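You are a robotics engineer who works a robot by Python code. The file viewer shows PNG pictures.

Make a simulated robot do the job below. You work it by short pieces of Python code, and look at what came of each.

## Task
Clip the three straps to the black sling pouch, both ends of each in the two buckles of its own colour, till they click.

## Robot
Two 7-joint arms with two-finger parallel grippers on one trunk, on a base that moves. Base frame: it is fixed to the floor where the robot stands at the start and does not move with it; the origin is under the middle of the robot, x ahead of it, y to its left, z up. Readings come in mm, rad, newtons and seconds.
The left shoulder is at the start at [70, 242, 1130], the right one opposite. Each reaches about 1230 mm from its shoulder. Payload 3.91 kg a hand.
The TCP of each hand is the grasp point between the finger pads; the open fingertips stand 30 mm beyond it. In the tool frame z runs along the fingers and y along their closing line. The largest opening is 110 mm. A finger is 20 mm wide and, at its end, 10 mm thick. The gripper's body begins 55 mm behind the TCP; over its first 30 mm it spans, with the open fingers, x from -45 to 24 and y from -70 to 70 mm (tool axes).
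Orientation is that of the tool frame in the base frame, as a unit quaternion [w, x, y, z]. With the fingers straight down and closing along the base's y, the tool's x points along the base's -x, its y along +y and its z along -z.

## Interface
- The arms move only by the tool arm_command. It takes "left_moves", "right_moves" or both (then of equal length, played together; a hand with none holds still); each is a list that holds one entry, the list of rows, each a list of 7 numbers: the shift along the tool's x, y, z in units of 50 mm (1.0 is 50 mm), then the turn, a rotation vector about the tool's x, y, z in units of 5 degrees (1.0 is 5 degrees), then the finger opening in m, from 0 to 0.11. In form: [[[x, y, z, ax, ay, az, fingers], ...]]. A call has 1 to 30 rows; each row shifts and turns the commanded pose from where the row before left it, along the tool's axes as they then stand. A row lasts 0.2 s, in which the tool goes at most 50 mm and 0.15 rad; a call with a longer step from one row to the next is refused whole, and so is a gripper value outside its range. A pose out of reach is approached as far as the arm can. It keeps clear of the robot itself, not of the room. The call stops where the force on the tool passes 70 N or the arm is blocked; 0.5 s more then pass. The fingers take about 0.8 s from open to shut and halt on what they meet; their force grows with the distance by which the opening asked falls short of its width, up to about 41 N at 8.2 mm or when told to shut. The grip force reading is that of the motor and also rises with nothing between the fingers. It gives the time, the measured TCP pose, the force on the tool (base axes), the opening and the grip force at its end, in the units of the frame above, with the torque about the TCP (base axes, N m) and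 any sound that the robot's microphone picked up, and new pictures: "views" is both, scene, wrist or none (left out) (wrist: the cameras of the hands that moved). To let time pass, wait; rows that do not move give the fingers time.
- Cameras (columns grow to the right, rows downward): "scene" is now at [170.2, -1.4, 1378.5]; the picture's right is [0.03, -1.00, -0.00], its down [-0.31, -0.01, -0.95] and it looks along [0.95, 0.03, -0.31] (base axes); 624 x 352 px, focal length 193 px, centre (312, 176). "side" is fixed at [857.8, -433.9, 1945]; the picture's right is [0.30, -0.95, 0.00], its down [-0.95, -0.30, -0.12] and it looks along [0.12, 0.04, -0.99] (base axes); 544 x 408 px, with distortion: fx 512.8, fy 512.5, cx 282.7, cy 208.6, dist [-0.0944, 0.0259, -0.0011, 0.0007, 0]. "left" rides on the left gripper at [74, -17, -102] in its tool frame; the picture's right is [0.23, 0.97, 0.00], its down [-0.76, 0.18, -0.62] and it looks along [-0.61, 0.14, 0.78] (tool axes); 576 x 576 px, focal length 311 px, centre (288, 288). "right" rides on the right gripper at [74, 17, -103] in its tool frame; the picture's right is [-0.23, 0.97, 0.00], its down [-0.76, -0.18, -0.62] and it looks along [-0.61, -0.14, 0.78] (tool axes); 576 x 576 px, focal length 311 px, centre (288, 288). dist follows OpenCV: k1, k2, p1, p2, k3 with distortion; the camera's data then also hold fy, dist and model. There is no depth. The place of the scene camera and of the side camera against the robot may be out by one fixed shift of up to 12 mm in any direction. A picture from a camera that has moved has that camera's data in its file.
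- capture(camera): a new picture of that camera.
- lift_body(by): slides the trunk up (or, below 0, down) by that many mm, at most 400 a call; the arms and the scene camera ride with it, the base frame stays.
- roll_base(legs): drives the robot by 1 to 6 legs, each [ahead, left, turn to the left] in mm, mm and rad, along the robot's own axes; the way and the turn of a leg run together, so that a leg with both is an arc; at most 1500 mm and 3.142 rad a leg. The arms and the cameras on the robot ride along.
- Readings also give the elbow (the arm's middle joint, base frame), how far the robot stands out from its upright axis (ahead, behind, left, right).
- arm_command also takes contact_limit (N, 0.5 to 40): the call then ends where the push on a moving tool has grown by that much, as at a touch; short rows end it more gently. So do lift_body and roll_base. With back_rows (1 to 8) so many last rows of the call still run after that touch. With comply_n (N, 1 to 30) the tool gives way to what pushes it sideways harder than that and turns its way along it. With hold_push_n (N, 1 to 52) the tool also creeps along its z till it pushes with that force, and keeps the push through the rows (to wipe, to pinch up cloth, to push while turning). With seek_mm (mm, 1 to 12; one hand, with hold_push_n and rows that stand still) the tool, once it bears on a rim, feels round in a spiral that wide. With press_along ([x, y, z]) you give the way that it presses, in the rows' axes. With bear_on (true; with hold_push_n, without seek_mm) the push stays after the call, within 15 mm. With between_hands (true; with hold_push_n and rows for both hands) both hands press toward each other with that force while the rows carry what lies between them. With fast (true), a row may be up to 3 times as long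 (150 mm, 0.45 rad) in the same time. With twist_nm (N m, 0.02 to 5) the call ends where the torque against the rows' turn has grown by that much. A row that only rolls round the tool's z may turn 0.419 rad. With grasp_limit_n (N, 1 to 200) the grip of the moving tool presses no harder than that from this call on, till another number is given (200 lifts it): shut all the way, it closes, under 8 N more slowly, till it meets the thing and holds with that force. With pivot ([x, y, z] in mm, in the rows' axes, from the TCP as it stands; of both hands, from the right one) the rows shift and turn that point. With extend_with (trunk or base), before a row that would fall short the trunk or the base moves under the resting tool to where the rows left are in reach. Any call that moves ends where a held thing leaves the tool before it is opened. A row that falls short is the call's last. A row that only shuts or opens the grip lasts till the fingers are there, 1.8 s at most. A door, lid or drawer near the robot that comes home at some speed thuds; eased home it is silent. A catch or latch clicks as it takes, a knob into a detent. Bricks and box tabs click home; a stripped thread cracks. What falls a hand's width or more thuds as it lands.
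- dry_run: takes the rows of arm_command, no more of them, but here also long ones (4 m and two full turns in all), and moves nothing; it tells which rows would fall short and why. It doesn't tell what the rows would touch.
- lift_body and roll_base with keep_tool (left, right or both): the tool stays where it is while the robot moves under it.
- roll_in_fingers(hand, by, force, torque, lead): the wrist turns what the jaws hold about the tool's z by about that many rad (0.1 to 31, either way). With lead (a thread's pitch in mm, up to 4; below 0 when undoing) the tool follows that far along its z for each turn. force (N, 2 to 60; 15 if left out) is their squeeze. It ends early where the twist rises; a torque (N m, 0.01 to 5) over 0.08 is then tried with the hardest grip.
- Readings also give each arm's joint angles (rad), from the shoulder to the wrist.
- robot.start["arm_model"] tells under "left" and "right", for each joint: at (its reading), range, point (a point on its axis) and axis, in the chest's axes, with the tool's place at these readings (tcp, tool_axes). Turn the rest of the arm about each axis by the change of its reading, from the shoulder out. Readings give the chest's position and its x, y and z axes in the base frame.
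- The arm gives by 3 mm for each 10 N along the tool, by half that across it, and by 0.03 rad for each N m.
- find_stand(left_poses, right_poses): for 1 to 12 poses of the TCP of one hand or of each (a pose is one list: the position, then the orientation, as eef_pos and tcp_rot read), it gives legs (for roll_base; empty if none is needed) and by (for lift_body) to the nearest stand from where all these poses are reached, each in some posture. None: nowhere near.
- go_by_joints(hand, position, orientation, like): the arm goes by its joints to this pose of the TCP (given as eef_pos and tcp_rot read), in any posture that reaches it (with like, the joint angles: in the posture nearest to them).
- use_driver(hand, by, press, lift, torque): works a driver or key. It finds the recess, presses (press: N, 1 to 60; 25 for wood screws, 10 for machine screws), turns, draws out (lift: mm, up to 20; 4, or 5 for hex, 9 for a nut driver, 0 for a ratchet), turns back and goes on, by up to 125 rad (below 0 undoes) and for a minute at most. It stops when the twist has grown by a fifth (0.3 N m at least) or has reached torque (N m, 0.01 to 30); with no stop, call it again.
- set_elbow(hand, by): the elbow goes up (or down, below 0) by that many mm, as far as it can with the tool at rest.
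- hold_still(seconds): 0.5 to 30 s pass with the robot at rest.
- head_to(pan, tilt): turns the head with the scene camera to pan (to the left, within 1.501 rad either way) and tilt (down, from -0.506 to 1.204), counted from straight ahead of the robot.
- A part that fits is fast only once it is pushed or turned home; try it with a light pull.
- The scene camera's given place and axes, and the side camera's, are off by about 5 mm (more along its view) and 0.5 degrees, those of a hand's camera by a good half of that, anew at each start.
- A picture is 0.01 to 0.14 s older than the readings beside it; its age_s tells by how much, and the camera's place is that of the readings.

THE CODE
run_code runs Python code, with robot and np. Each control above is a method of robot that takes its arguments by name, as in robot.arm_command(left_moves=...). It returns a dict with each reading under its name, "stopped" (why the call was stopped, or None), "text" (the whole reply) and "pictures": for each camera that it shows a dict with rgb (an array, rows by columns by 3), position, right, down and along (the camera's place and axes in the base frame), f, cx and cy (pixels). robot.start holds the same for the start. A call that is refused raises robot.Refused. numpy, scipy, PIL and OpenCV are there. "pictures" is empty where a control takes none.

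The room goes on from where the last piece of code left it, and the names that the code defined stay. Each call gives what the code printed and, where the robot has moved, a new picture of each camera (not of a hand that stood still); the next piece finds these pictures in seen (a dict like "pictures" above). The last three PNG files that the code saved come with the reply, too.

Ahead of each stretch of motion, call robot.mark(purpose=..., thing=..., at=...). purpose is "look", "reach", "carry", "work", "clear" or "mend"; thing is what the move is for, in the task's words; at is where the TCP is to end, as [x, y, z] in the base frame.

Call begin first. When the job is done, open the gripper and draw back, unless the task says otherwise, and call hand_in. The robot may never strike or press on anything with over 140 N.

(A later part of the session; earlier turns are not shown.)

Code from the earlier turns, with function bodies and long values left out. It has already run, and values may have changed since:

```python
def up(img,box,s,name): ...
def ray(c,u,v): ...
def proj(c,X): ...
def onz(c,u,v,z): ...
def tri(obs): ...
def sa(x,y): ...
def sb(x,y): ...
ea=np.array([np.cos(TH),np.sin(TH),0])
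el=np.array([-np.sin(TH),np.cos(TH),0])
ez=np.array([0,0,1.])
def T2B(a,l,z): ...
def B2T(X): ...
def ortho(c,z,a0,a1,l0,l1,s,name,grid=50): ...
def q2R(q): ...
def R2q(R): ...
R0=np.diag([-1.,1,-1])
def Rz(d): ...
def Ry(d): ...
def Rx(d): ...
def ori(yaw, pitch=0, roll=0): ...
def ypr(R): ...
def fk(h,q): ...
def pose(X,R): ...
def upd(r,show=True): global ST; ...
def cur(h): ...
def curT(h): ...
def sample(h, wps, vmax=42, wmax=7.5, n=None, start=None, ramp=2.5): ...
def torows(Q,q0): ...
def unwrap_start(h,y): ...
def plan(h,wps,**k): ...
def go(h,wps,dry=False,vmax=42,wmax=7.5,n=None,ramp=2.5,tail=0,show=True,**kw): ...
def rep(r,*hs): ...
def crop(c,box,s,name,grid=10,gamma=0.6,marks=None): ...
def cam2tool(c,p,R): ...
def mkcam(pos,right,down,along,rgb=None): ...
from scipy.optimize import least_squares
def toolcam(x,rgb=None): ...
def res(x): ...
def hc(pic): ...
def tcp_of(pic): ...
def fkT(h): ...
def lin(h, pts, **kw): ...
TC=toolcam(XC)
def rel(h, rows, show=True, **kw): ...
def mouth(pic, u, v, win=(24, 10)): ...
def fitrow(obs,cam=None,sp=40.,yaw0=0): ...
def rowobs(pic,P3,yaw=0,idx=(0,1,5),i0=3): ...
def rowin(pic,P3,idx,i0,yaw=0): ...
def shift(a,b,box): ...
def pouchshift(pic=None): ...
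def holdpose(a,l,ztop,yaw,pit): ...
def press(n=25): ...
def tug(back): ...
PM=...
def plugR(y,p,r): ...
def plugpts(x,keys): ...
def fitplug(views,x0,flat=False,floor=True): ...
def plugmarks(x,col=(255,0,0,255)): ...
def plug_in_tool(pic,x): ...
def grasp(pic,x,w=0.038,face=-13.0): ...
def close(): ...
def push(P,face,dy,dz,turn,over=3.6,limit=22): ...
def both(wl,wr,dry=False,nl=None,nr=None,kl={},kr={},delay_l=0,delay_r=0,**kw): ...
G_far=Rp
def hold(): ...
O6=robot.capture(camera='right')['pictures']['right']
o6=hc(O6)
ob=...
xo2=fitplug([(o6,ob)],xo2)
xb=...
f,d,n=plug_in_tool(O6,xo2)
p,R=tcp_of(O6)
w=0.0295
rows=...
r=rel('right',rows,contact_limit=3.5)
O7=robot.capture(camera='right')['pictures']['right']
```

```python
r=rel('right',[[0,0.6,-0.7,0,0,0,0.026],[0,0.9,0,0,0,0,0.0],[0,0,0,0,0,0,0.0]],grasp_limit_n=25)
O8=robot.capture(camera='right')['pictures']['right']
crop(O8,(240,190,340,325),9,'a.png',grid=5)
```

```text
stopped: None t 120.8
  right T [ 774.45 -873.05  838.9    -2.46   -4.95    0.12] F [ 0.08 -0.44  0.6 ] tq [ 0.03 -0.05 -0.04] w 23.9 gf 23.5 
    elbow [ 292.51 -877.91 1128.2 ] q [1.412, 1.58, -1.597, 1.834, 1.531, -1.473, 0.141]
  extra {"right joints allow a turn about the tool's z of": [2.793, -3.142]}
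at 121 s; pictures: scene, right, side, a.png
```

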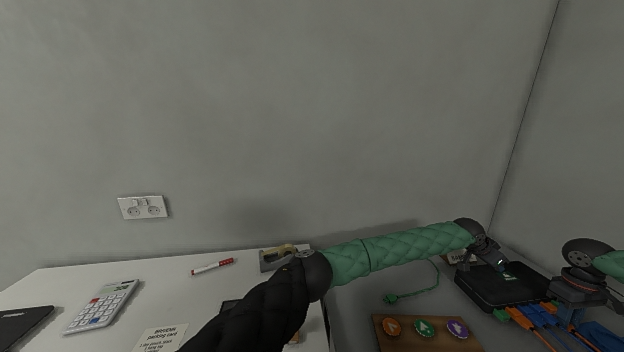

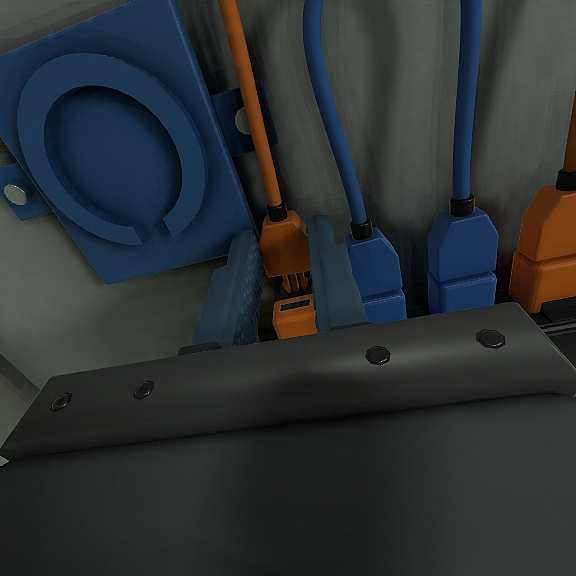

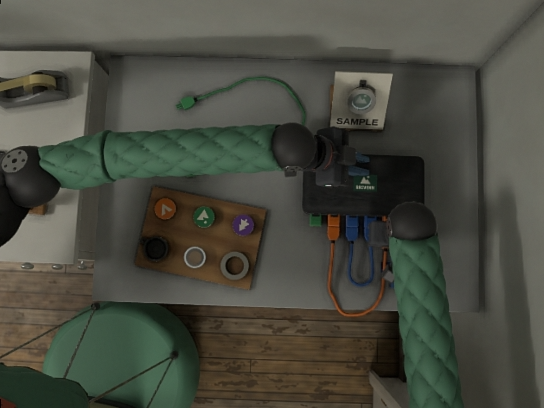

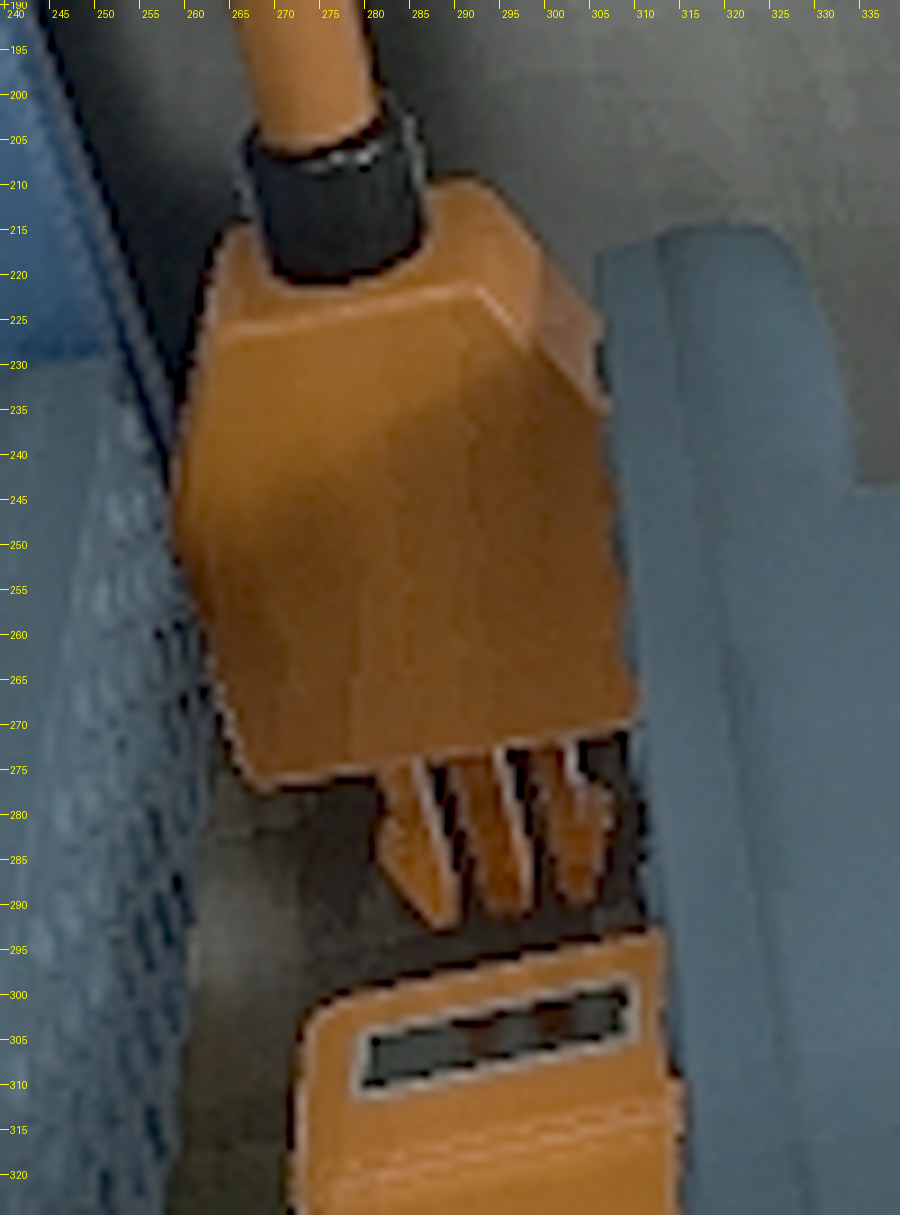

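```python
o8=hc(O8)
ob=dict(RR=(263.5,226.7),RL=(292.3,221.7),SR=(258.5,247),SL=(307,235.5),FR=(267.5,277.5),FL=(310.5,269.7),RLb=(292.3,209.3),RRb=(264,215))
x=fitplug([(o8,ob)],xo2)
f,d,n=plug_in_tool(O8,x);print('face',f,'dir',d,'up',n)
p,R=tcp_of(O8);print(B2T(p),ypr(R))
x2=fitplug([(o8,ob)],xo2,floor=False);print(plug_in_tool(O8,x2))
print('mouth',B2T(onz(o8,294.5,304.7,820.3)),B2T(onz(o8,280,308,820.3)),B2T(onz(o8,309,301.6,820.3)))
robot.mark(purpose='carry',thing='orange strap, second end',at=list(T2B(765,-875,850)))
r=go('right',[[768,-874,841,-1.5,-3.5,0,0.0],[765,-875,850,0,0,0]],vmax=6,wmax=1.5,ramp=2,tail=1)
O9=robot.capture(camera='right')['pictures']['right']
crop(O9,(240,190,340,325),9,'a.png',grid=5)
crop(O9,(500,230,576,300),10,'b.png',grid=5)
```

```text
plug face [ 787.85 -874.35  805.16   -4.5    -2.76   -2.  ] sd [0.37 0.23 0.72 0.47 0.9  0.94] rms px 1.0853365066622724
face [-16.81  -1.22  32.24] dir [-1.   -0.04 -0.03] up [ 0.03  0.04 -1.  ]
[ 773.77 -872.66  838.66] [-2.43 -4.66  0.23]
plug face [ 788.   -874.43  804.81   -4.54   -2.76   -2.13] sd [0.41 0.24 0.82 0.47 0.9  0.95] rms px 1.1132680406431956
(array([-16.99,  -1.29,  32.57]), array([-1.  , -0.04, -0.03]), array([ 0.03,  0.04, -1.  ]))
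mouth [ 802.11 -875.12  820.3 ] [ 802.25 -882.9   820.3 ] [ 802.1  -867.51  820.3 ]
stopped: None t 122.3
  right T [ 763.72 -873.86  850.4    -0.17   -0.16   -0.32] F [0.37 0.93 0.3 ] tq [-0.03 -0.03 -0.01] w 23.9 gf 23.0 
    elbow [ 267.89 -869.8  1132.3 ] q [1.414, 1.63, -1.583, 1.88, 1.518, -1.407, 0.098]
  extra {"right joints allow a turn about the tool's z of": [2.793, -2.967]}
at 122 s; pictures: scene, right, side, a.png, b.png
```

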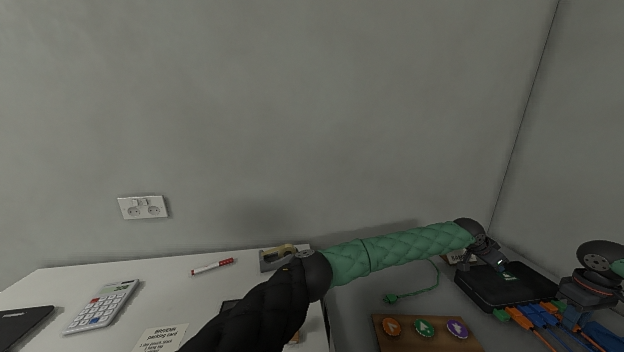

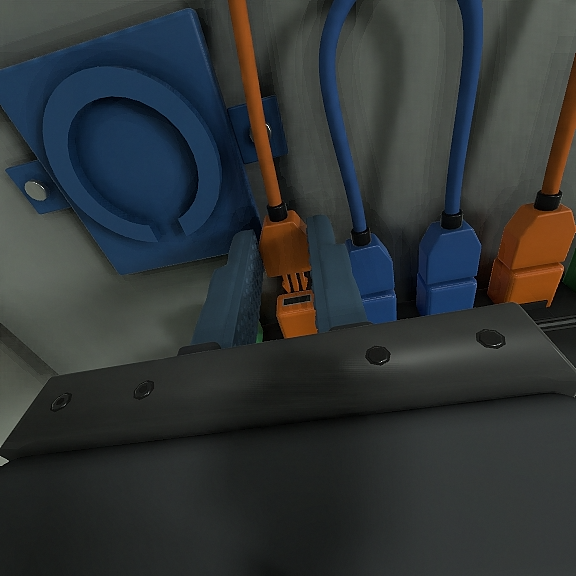

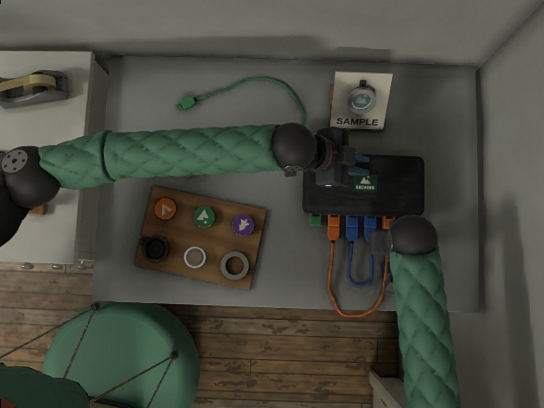

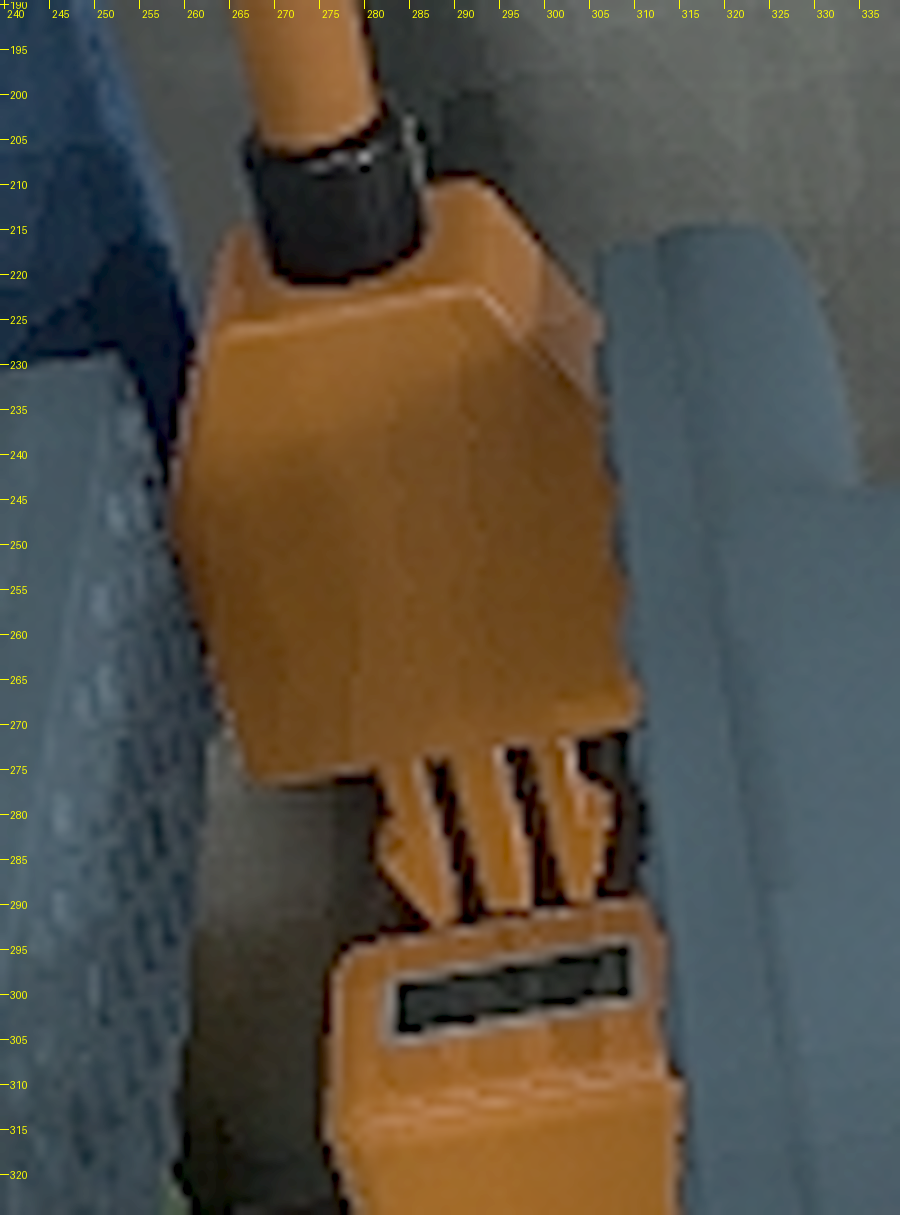

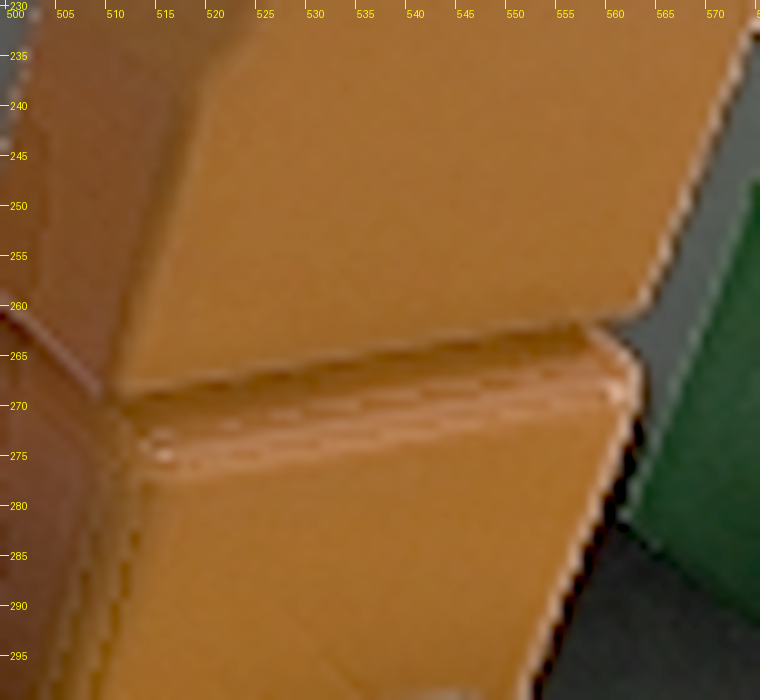

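```python
m4,A=mouth(O9,296.5,299.5);print(m4,A)
def row2(cam,m4,seam,i):
    def rs(y):
        P=np.array(y[:3]);u=np.array([np.sin(y[3]),-np.cos(y[3]),0]);Q=P+(i-4)*40*u+np.array([0.7,0,-6.1])
        return np.r_[proj(cam,P)-m4,proj(cam,Q)-seam]
    f=least_squares(rs,[-38,0,30,0]);return f.x[:3],np.degrees(f.x[3])
print(row2(TC,m4,(537,264.8),1))
p,R=tcp_of(O9);print(B2T(p),ypr(R),'mouth by z',R.T@(onz(hc(O9),*m4,820.4)-p))
print('mouth ends',[onz(TC,*q,30) for q in [(283.3,302),(309.7,297.3)]])
# plug in hand: fit in tool axes with the pads as a constraint
ob=dict(RR=(263.5,226.7),RL=(292.3,221.7),SR=(258.5,247),FR=(267.5,277.5),RLb=(292.3,209.3),RRb=(264,215))
def inhand(ob,x0,tips=None):
    def pts(x,ks): return np.array(x[:3])+np.array([PM[k] for k in ks])@(R0@Rz(x[3])@Ry(-x[4])@Rx(x[5])).T
    def rs(x):
        ks=list(ob);return np.r_[((proj(TC,pts(x,ks))-np.array([ob[k] for k in ks]))/.5).ravel(),(x[1]+0.1)/.4,x[3]/1.,x[5]/1.]
    f=least_squares(rs,x0);J=f.jac;print('in hand',f.x,'sd',np.sqrt(np.diag(np.linalg.inv(J.T@J))),'rms',np.sqrt(np.mean(f.fun**2))*.5,'tip',pts(f.x,['tip'])[0],proj(TC,pts(f.x,['tip'])));return f.x
inhand(ob,[-15,0,30,0,0,0])
print('first blue, for comparison (seated with mouth at -13.9,-0.3,23.3)')
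inhand(dict(RR=(260.5,228.3),RL=(290,222.3),SR=(255.8,249),FR=(265,280.5),RLb=(290,210.3),RRb=(261.5,216)),[-13,0,24,0,0,0])
for nm,pic,q in [('O8',O8,(294.5,304.7))]:
    print(nm,mouth(pic,*q))
crop(O8,(495,235,576,325),10,'a.png',grid=5)
```

```text
[296.69 299.44] 161.13888888888889
(array([-37.58,  -1.55,  28.97]), np.float64(0.1718766713616517))
[ 764.04 -872.77  849.82] [ 0.06 -0.09 -0.11] mouth by z [-37.91  -1.61  29.36]
mouth ends [array([-38.6 ,  -9.52,  30.  ]), array([-38.56,   5.73,  30.  ])]
in hand [-15.45  -0.04  30.17  -0.78  -0.16  -0.2 ] sd [0.52 0.23 0.96 0.41 0.94 0.68] rms 0.49372653287790597 tip [-30.45  -0.24  28.71] [[296.3  289.66]]
first blue, for comparison (seated with mouth at -13.9,-0.3,23.3)
in hand [-13.69  -0.42  25.49  -0.33   0.67  -0.22] sd [0.5  0.23 0.9  0.4  0.91 0.68] rms 0.48328089149221204 tip [-28.67  -0.5   23.81] [[295.31 293.01]]
O8 (array([294.72, 304.67]), np.float64(175.25))
at 122 s; pictures: a.png
```

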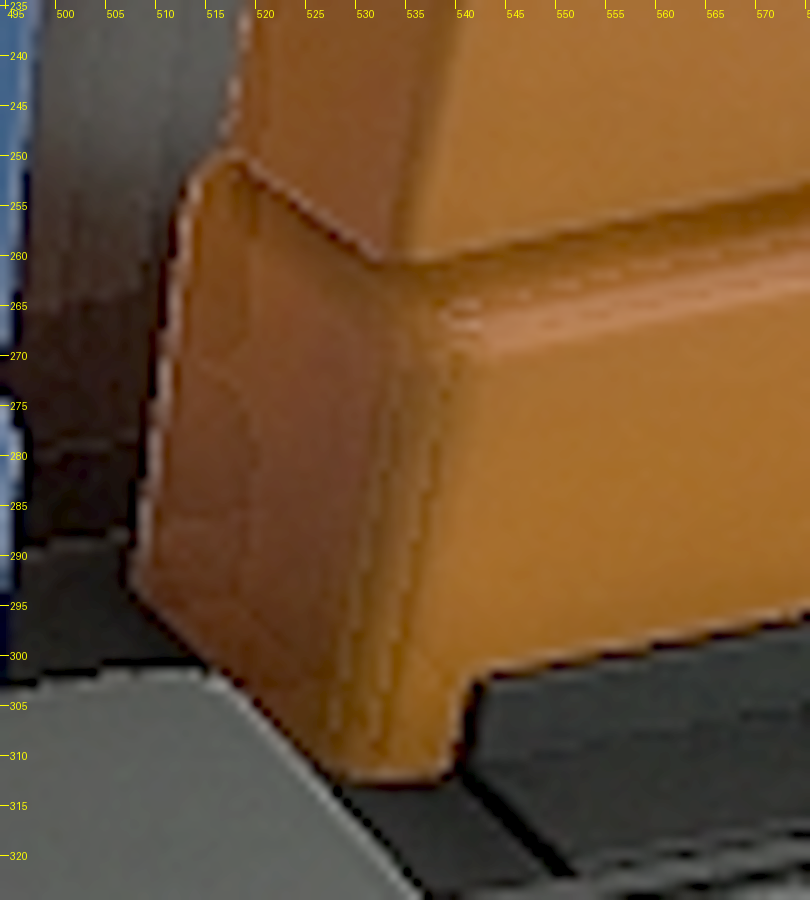

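```python
def row3(pic,m4,fr):
    p,R=tcp_of(pic)
    up=R.T@ez
    def rs(y):
        P=np.array(y[:3]);lft=R.T@(Rz(y[3])@el);fw=R.T@(Rz(y[3])@ea)
        Q=P+(120-12.05)*lft-0.7*fw+6.1*up
        return np.r_[proj(TC,P)-m4,proj(TC,Q)-fr]
    f=least_squares(rs,[-38,0,25,0]);return f.x,up
a8,u8=row3(O8,(294.72,304.67),(533.5,260.7));a9,u9=row3(O9,m4,(510.7,269.3));print(a8,a9)
# face centre: on the ray of its top edge, 14.1 below the mouth
for zf in (28,29,30,31):
    top=onz(TC,267.5,277.5,zf-6.1);F=np.array([top[0],0,zf]);print(zf,F,'below mouth by',(a8[:3]-F)@u8)
```

```text
[-29.59  -1.16  15.71   0.12] [-37.6   -1.55  29.    -0.03]
28 [-14.14   0.    28.  ] below mouth by 10.9870930637784
29 [-14.84   0.    29.  ] below mouth by 12.041130539453226
30 [-15.55   0.    30.  ] below mouth by 13.095168015128055
31 [-16.25   0.    31.  ] below mouth by 14.149205490802881
at 122 s; pictures: none, as the robot has not moved
```

```python
robot.mark(purpose='work',thing='orange strap, second end into the right orange buckle',at=list(T2B(786,-875,851)))
rows=[[-2.5,-1.1,-0.7,0,0,-0.5,0.0],[-2.5,-0.45,-0.3,0,0,0,0.0]]+[[-1.5,0,0,0,0,0,0.0]]*6
r=rel('right',rows,contact_limit=9)
OA=robot.capture(camera='right')['pictures']['right']
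crop(OA,(240,190,340,325),8,'a.png',grid=5)
```

```text
stopped: None t 124.3
  right T [ 776.57 -876.56  852.6     0.75   -0.11    0.02] F [-4.16  1.07  1.  ] tq [0.03 0.02 0.04] w 23.9 gf 23.1 
    elbow [ 279.26 -874.06 1126.7 ] q [1.412, 1.606, -1.574, 1.854, 1.522, -1.408, 0.079]
  extra {"right joints allow a turn about the tool's z of": [2.793, -2.967]}
at 124 s; pictures: scene, right, side, a.png
```

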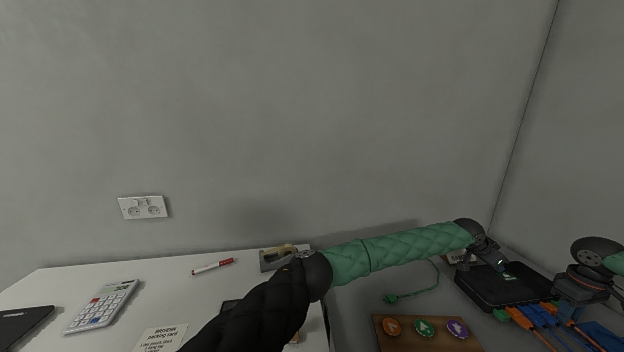

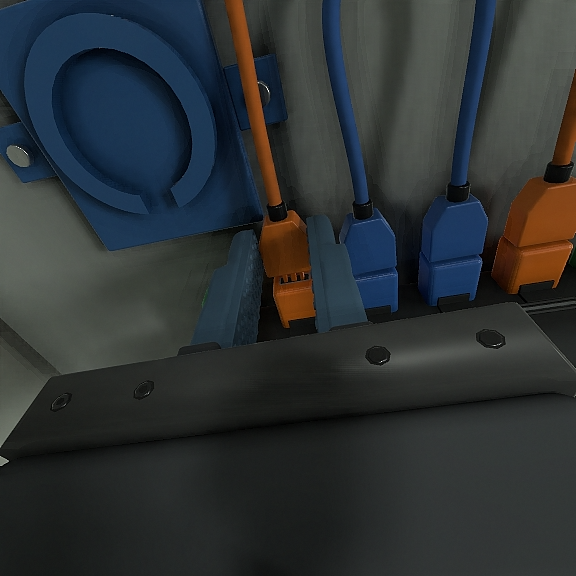

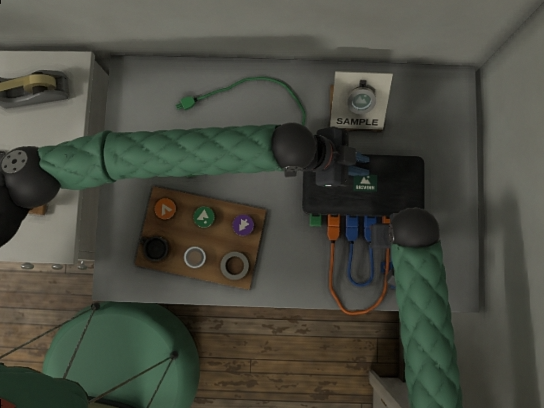

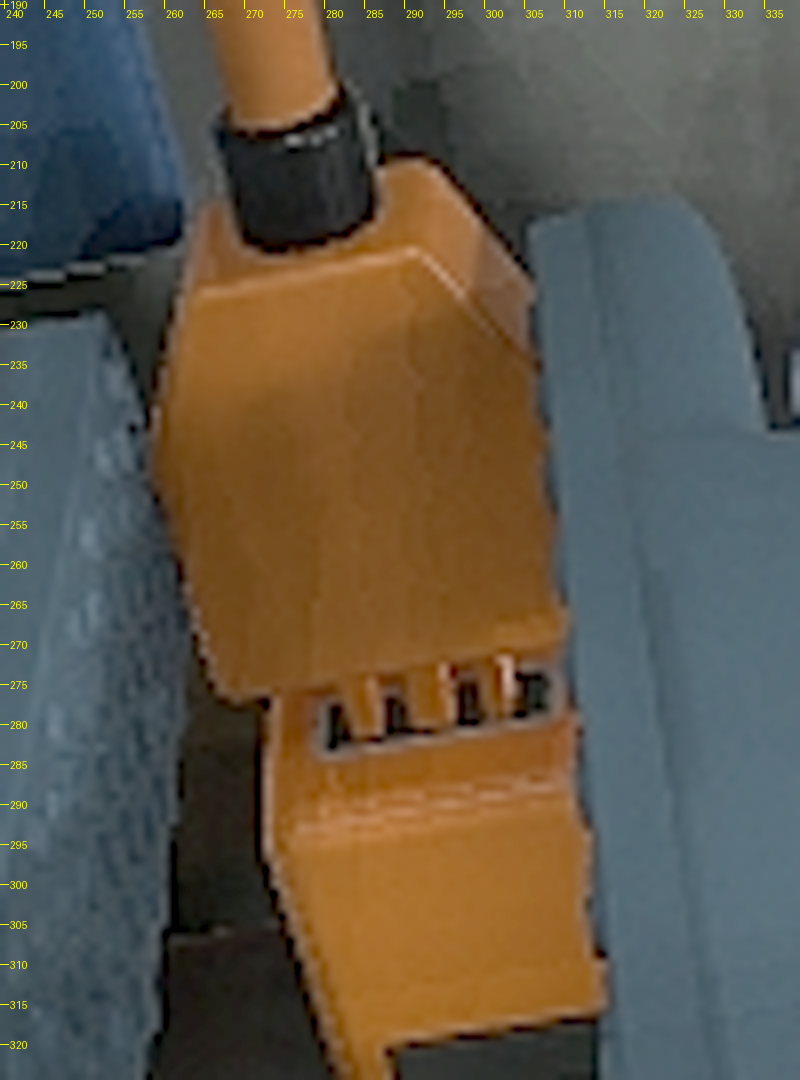

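```python
r=rel('right',[[-1.55,0,0,0,0,0,0.0]]*7,contact_limit=18)
OB=robot.capture(camera='right')['pictures']['right']
crop(OB,(240,190,340,325),6,'a.png',grid=5)
if r.get('heard')=='snap':
    F=-B2T(r['right_force'])[0]
    r=tug((F+7)*0.29)
    OC=robot.capture(camera='right')['pictures']['right'];crop(OC,(240,190,340,325),6,'b.png',grid=5)
```

```text
stopped: None t 126.0
  right T [ 787.74 -877.13  852.3     0.64   -0.49   -0.16] F [-11.94   1.51   3.9 ] tq [ 0.06  0.27 -0.04] w 23.9 gf 23.3 
    elbow [ 290.59 -878.1  1128.5 ] q [1.41, 1.585, -1.569, 1.834, 1.524, -1.424, 0.08]
  extra {"right joints allow a turn about the tool's z of": [2.793, -2.967], 'heard': 'snap'}
stopped: None t 127.3
  right T [ 787.28 -876.89  852.      0.64    0.19   -0.26] F [ 3.63 -1.13  1.3 ] tq [-0.1  -0.07 -0.07] w 23.9 gf 23.0 
    elbow [ 284.34 -878.51 1128.9 ] q [1.408, 1.595, -1.567, 1.845, 1.518, -1.407, 0.084]
  extra {"right joints allow a turn about the tool's z of": [2.793, -2.967]}
at 127 s; pictures: scene, right, side, a.png, b.png
```

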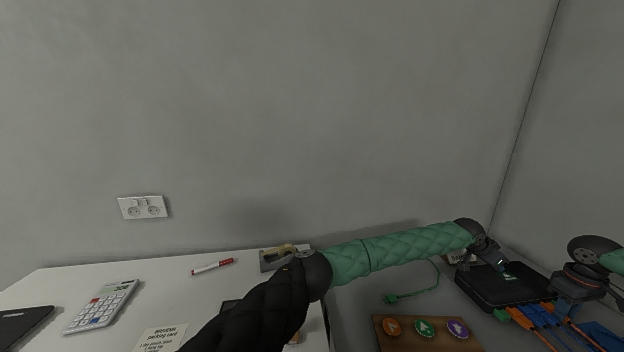

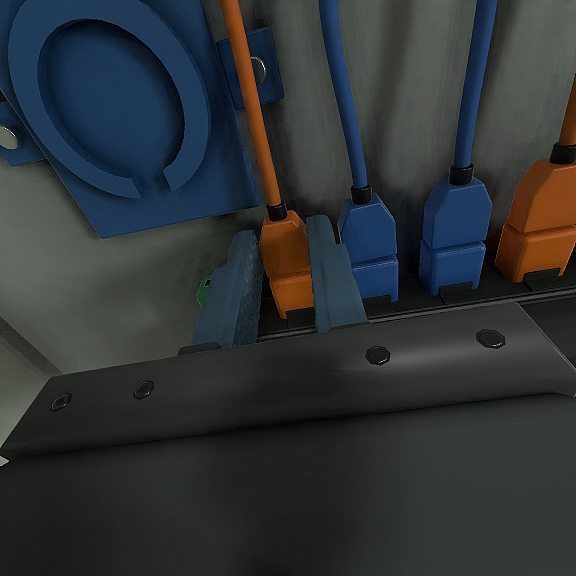

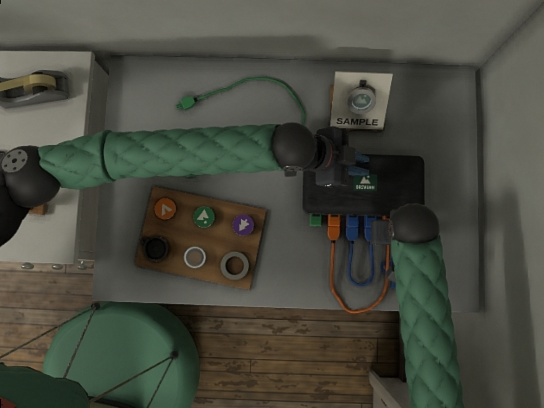

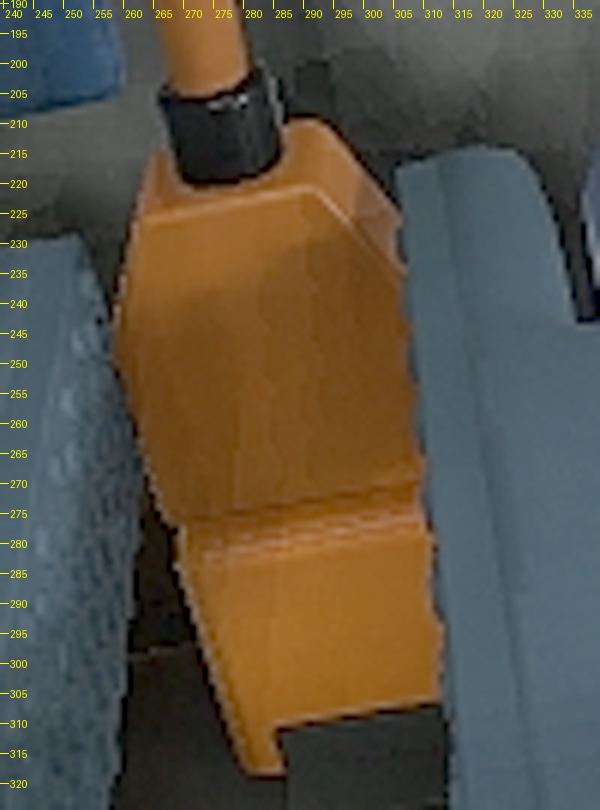

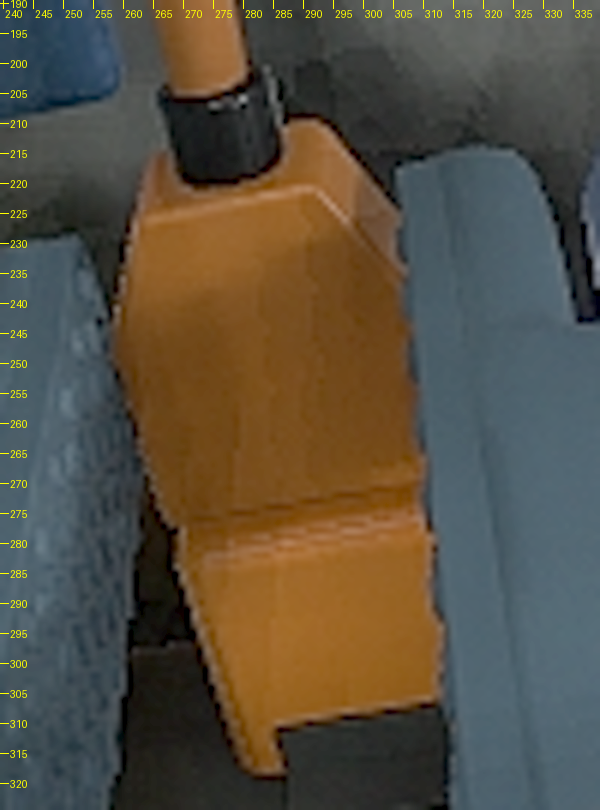

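```python
r=tug(1.4)
OD=robot.capture(camera='right')['pictures']['right'];crop(OD,(240,190,340,325),5,'b.png',grid=5)
x=fitplug([(G_far,dict(FL=(272.5,102.7),SL=(268.5,84),RL=(260.5,73.8)))],[1070,-405,806,115,0,0],flat=True)
xg2=x
Sd=robot.capture(camera='side')['pictures']['side']
crop(Sd,(165,65,275,125),10,'a.png',marks=plugmarks(x))
print(B2T(onz(Sd,180,105,812)),B2T(onz(Sd,195,99,812)))
```

```text
stopped: None t 128.0
  right T [ 784.17 -877.26  850.7     0.64    0.65   -0.33] F [ 8.14 -2.09  0.9 ] tq [-0.09 -0.2  -0.07] w 23.9 gf 23.3 
    elbow [ 284.22 -880.77 1128.7 ] q [1.407, 1.597, -1.567, 1.848, 1.517, -1.401, 0.084]
  extra {"right joints allow a turn about the tool's z of": [2.793, -2.967]}
plug face [1073.92 -405.21  805.91  110.9     0.      0.  ] sd [0.56 0.29 0.3  1.49 0.3  0.3 ] rms px 0.13509751385266192
[1078.1  -404.09  812.  ] [1093.21 -437.99  812.  ]
at 128 s; pictures: scene, side, b.png, a.png
```

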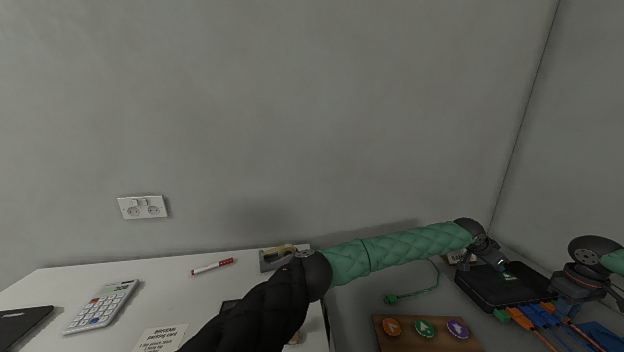

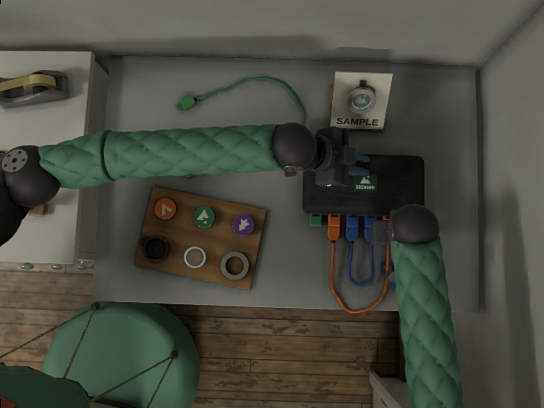

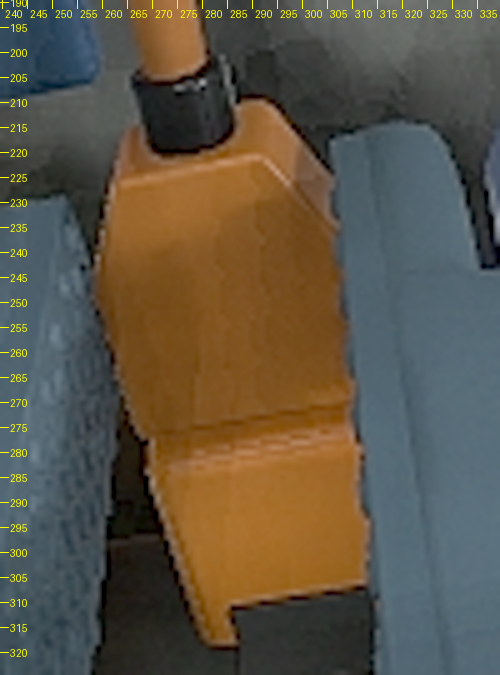

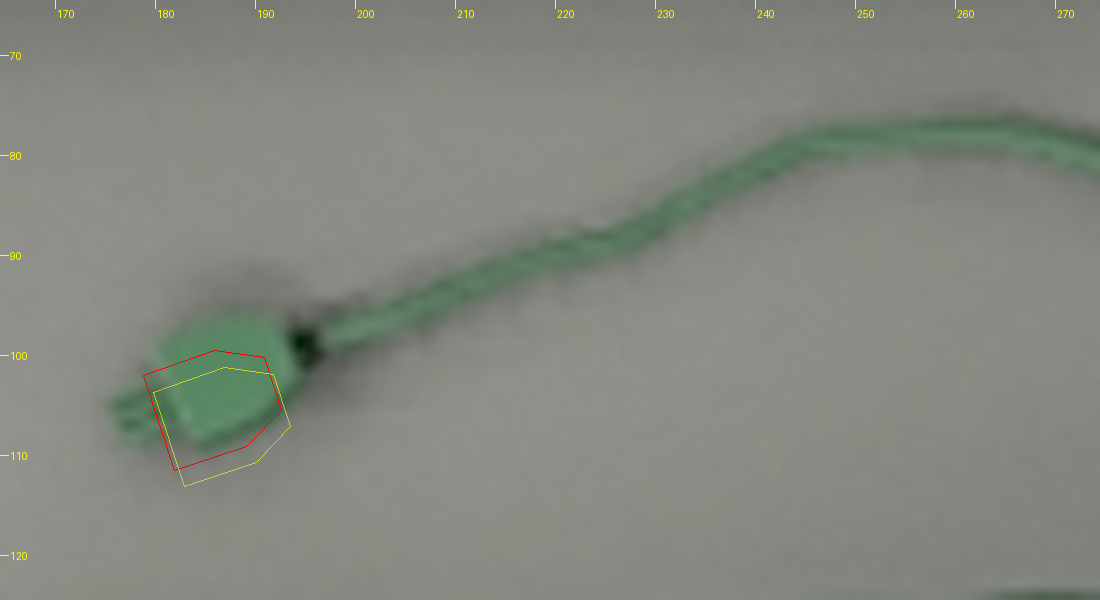

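```python
robot.mark(purpose='clear',thing='orange strap',at=list(T2B(786,-877,890)))
r=rel('right',[[-1.8,0,0,0,0,0,0.030],[0,0,0,0,0,0,0.030]],show=False)
robot.mark(purpose='reach',thing='green strap, first end',at=list(T2B(1078.7,-417.3,830)))
wl=[[926,-785,925,-90,45,0,0.016],[915,-680,975,-90,45,0],[880,-265,1025,-80,40,0,0.016]]
wr=[[786,-877,890,0,0,0,0.030],[815,-820,950,22,0,0,0.036],[990,-540,965,90,0,0,0.042],[1078.7,-417.3,875,111,0,0,0.042]]
both(wl,wr,dry=True,kr=dict(vmax=32,wmax=8,ramp=2.5))
r=both(wl,wr,kr=dict(vmax=32,wmax=8,ramp=2.5))
Q1=robot.capture(camera='right')['pictures']['right']
crop(hc(Q1),(235,150,345,265),10,'a.png',marks=plugmarks(xg2))
```

```text
rows 17 23
every row is in reach
rows 17 23
stopped: None t 134.4
  left T [ 877.83 -267.52 1022.9   -79.84   38.91    0.37] F [ 0.21 -0.37 -0.4 ] tq [ 0.01 -0.01 -0.02] w 16.6 gf 0.1 
    elbow [ 925.69  328.05 1045.4 ] q [1.37, 0.583, -1.26, 2.267, 1.272, -1.21, 0.44]
  right T [1079.59 -417.94  877.5   110.71    0.05   -0.1 ] F [ 0.19 -0.05 -1.  ] tq [ 0.03 -0.02 -0.02] w 41.3 gf 0.0 
    elbow [ 695.95 -751.59 1091.9 ] q [1.47, 0.771, -1.538, 1.744, 1.484, -1.539, -1.122]
  extra {"left joints allow a turn about the tool's z of": [3.491, -2.967], "right joints allow a turn about the tool's z of": [4.189, -1.745]}
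at 134 s; pictures: scene, right, left, side, a.png
```

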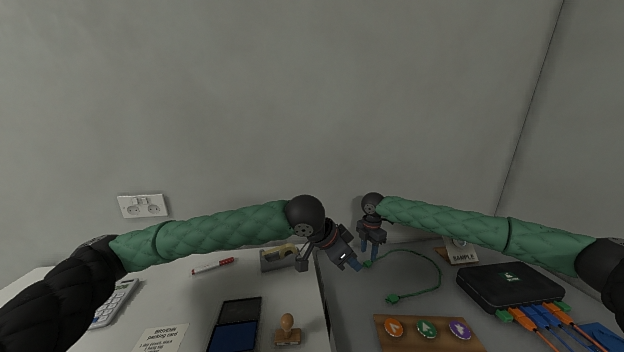

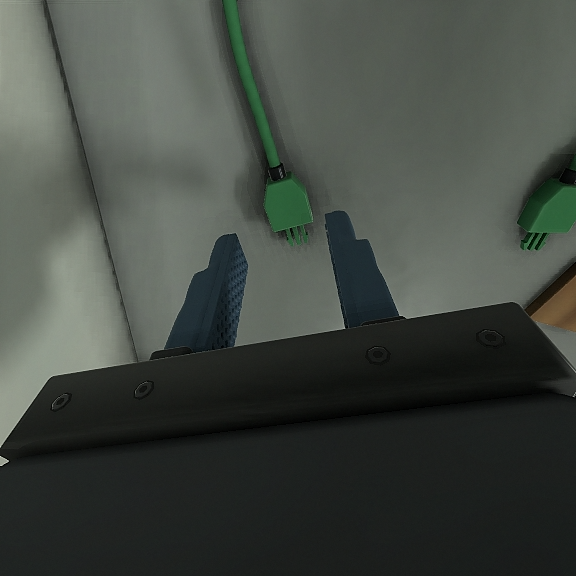

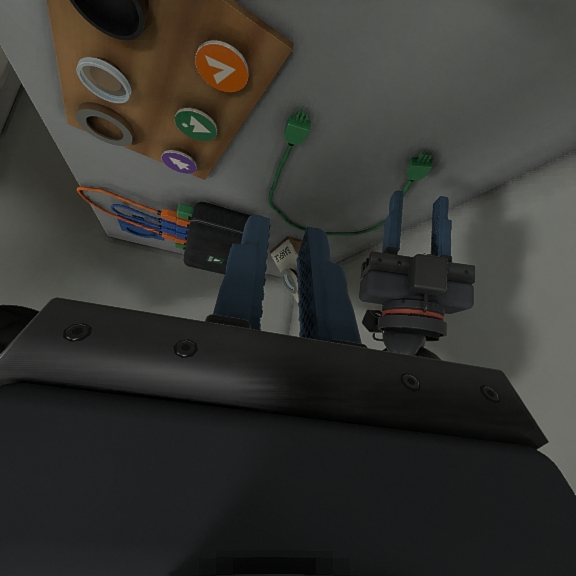

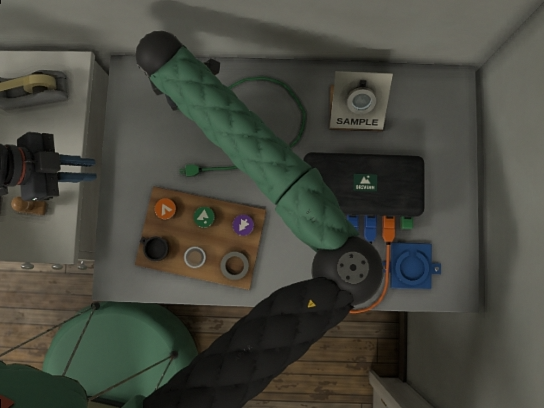

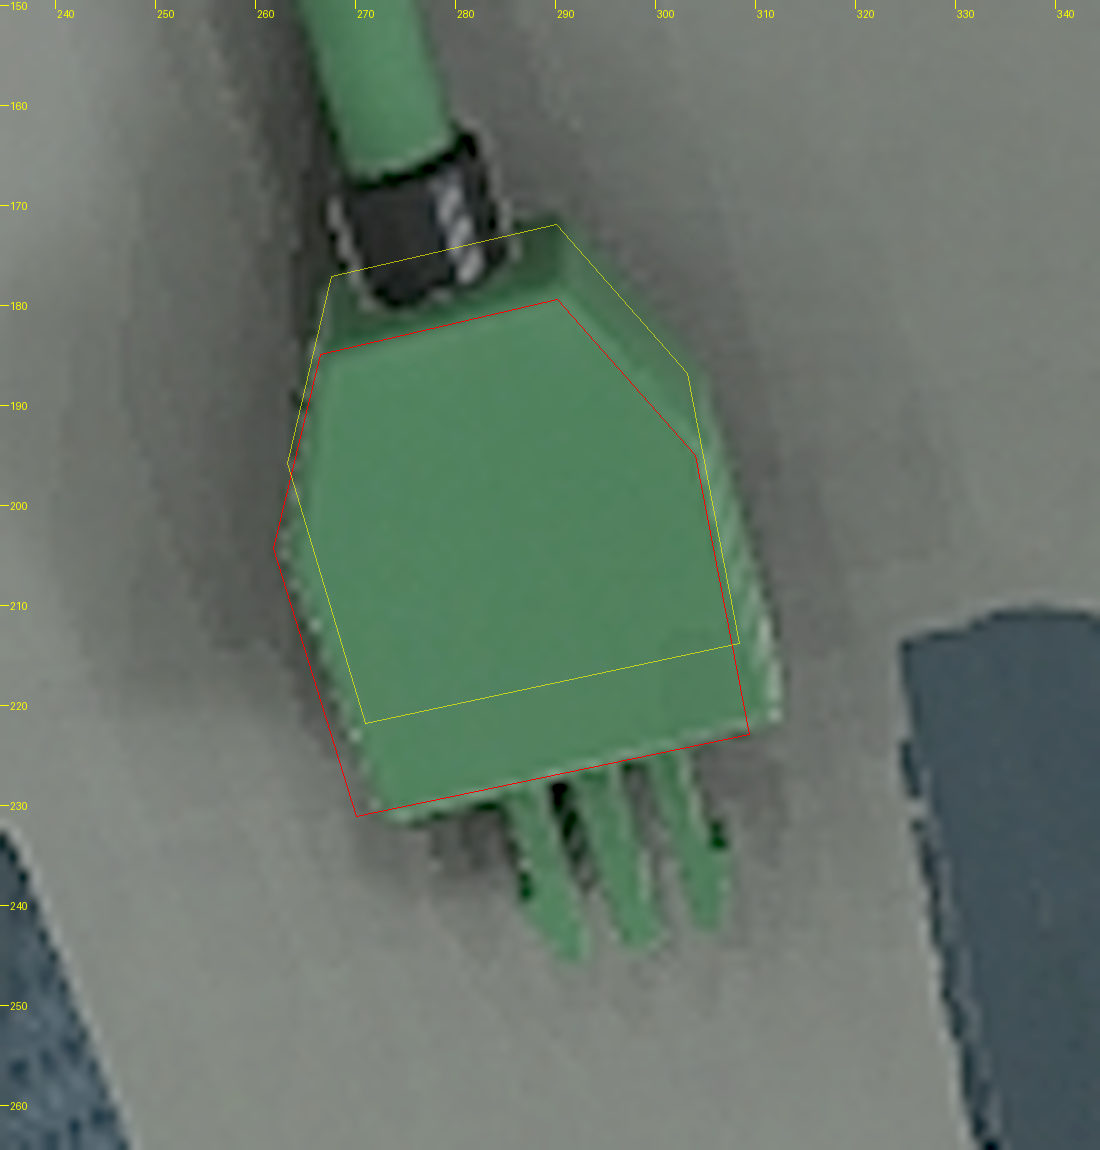

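```python
ob=dict(FR=(274,232),FL=(312.7,221.7),SR=(263.3,205),SL=(305,194),RR=(266.7,185),RL=(290.3,178.8),RLb=(290.3,171.3))
q1=hc(Q1)
x=fitplug([(q1,ob)],xg2)
xg2=fitplug([(q1,ob)],xg2,flat=True)
r=grasp(Q1,xg2,w=0.040,face=-14)
if r['stopped'] and curT('right')[2]<833:
    r=close()
Q2=robot.capture(camera='right')['pictures']['right']
crop(Q2,(240,190,340,325),8,'a.png',grid=5)
```

```text
plug face [1071.98 -406.18  807.12  114.81    1.39    1.47] sd [0.25 0.44 0.96 0.54 1.22 1.38] rms px 0.26464403292781663
plug face [1072.2  -405.86  805.99  114.36    0.07    0.06] sd [0.17 0.18 0.29 0.42 0.29 0.29] rms px 0.3302338986369403
face in tool [-11.15   2.48  70.78] turn -3.3862879559031684 shift [2.83 1.65] down 47.38213322402192
stopped: stopped in row 15 (right hand): the force on the tool changed by as much as was asked; the commanded pose now lies on the row's line, as far along as the tool got t 137.8
  right T [1079.51 -418.96  829.9   114.3     0.15   -0.06] F [-0.25  0.59  0.1 ] tq [ 0.01 -0.04 -0.04] w 40.5 gf 0.1 
    elbow [ 695.24 -749.31 1067.4 ] q [1.417, 0.768, -1.552, 1.73, 1.438, -1.494, -1.19]
  extra {"right joints allow a turn about the tool's z of": [4.189, -1.745], 'stopped in row 15 (right hand)': "the force on the tool changed by as much as was asked; the commanded pose now lies on the row's line, as far along as the tool got"}
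stopped: None t 139.1
  right T [1079.06 -419.45  831.4   114.3     0.3    -0.11] F [ 0.33 -0.3   1.4 ] tq [-0.02 -0.    0.  ] w 24.3 gf 22.8 
    elbow [ 695.92 -751.69 1070.3 ] q [1.415, 0.77, -1.55, 1.728, 1.442, -1.494, -1.194]
  extra {"right joints allow a turn about the tool's z of": [4.189, -1.745]}
at 139 s; pictures: scene, right, side, a.png
```

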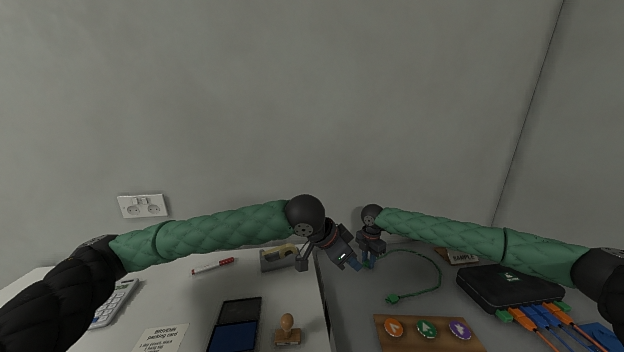

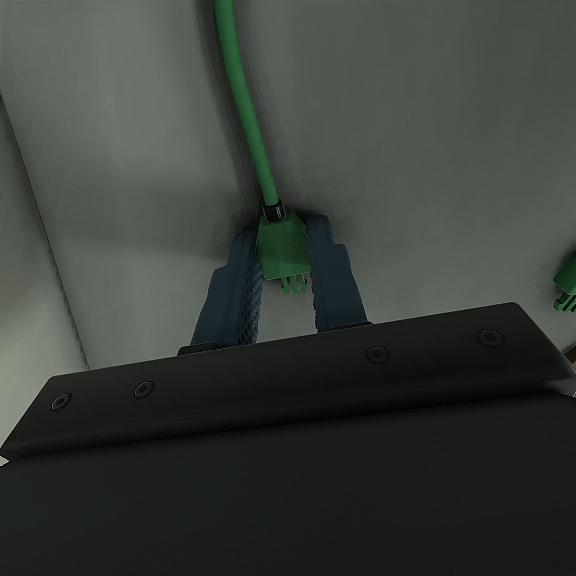

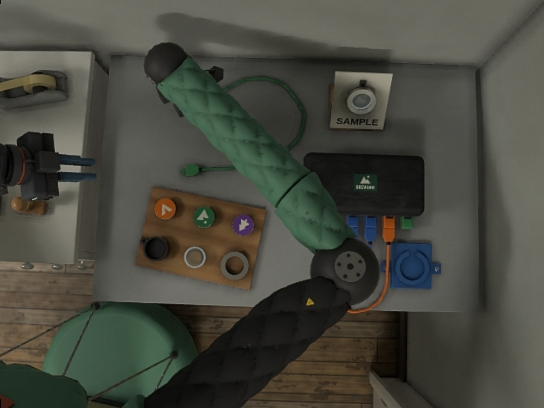

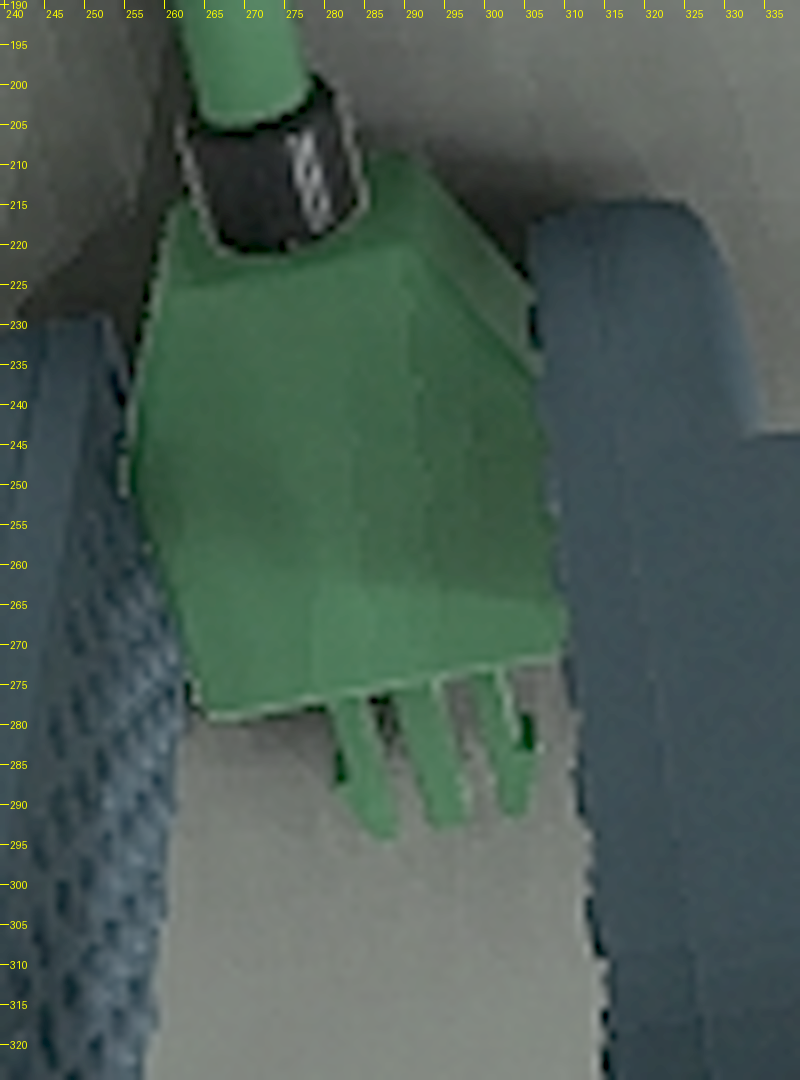

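```python
robot.mark(purpose='carry',thing='green strap, first end',at=list(T2B(772,-916,846)))
wp=[[1076,-419,880,114,0,0,0.0],[1030,-420,1130,104,0,0],[990,-420,1350,95,0,0]]
go('right',wp,dry=True,vmax=21,ramp=3)
r=go('right',wp,vmax=21,ramp=3)
L5=robot.capture(camera='left')['pictures']['left']
crop(L5,(230,70,530,340),4,'a.png')
c=robot.capture(camera='scene')['pictures']['scene'];crop(c,(320,80,480,320),5,'b.png')
```

```text
29 every row is in reach
stopped: None t 145.9
  right T [ 988.96 -419.42 1349.     95.23   -0.06    0.09] F [ 1.07  0.11 -0.5 ] tq [-0.02  0.01  0.02] w 24.3 gf 23.0 
    elbow [ 621.06 -733.1  1387.7 ] q [2.238, 0.757, -1.688, 1.667, 2.082, -1.855, -0.867]
  extra {"right joints allow a turn about the tool's z of": [4.189, -2.094]}
at 146 s; pictures: scene, right, side, a.png, b.png
```

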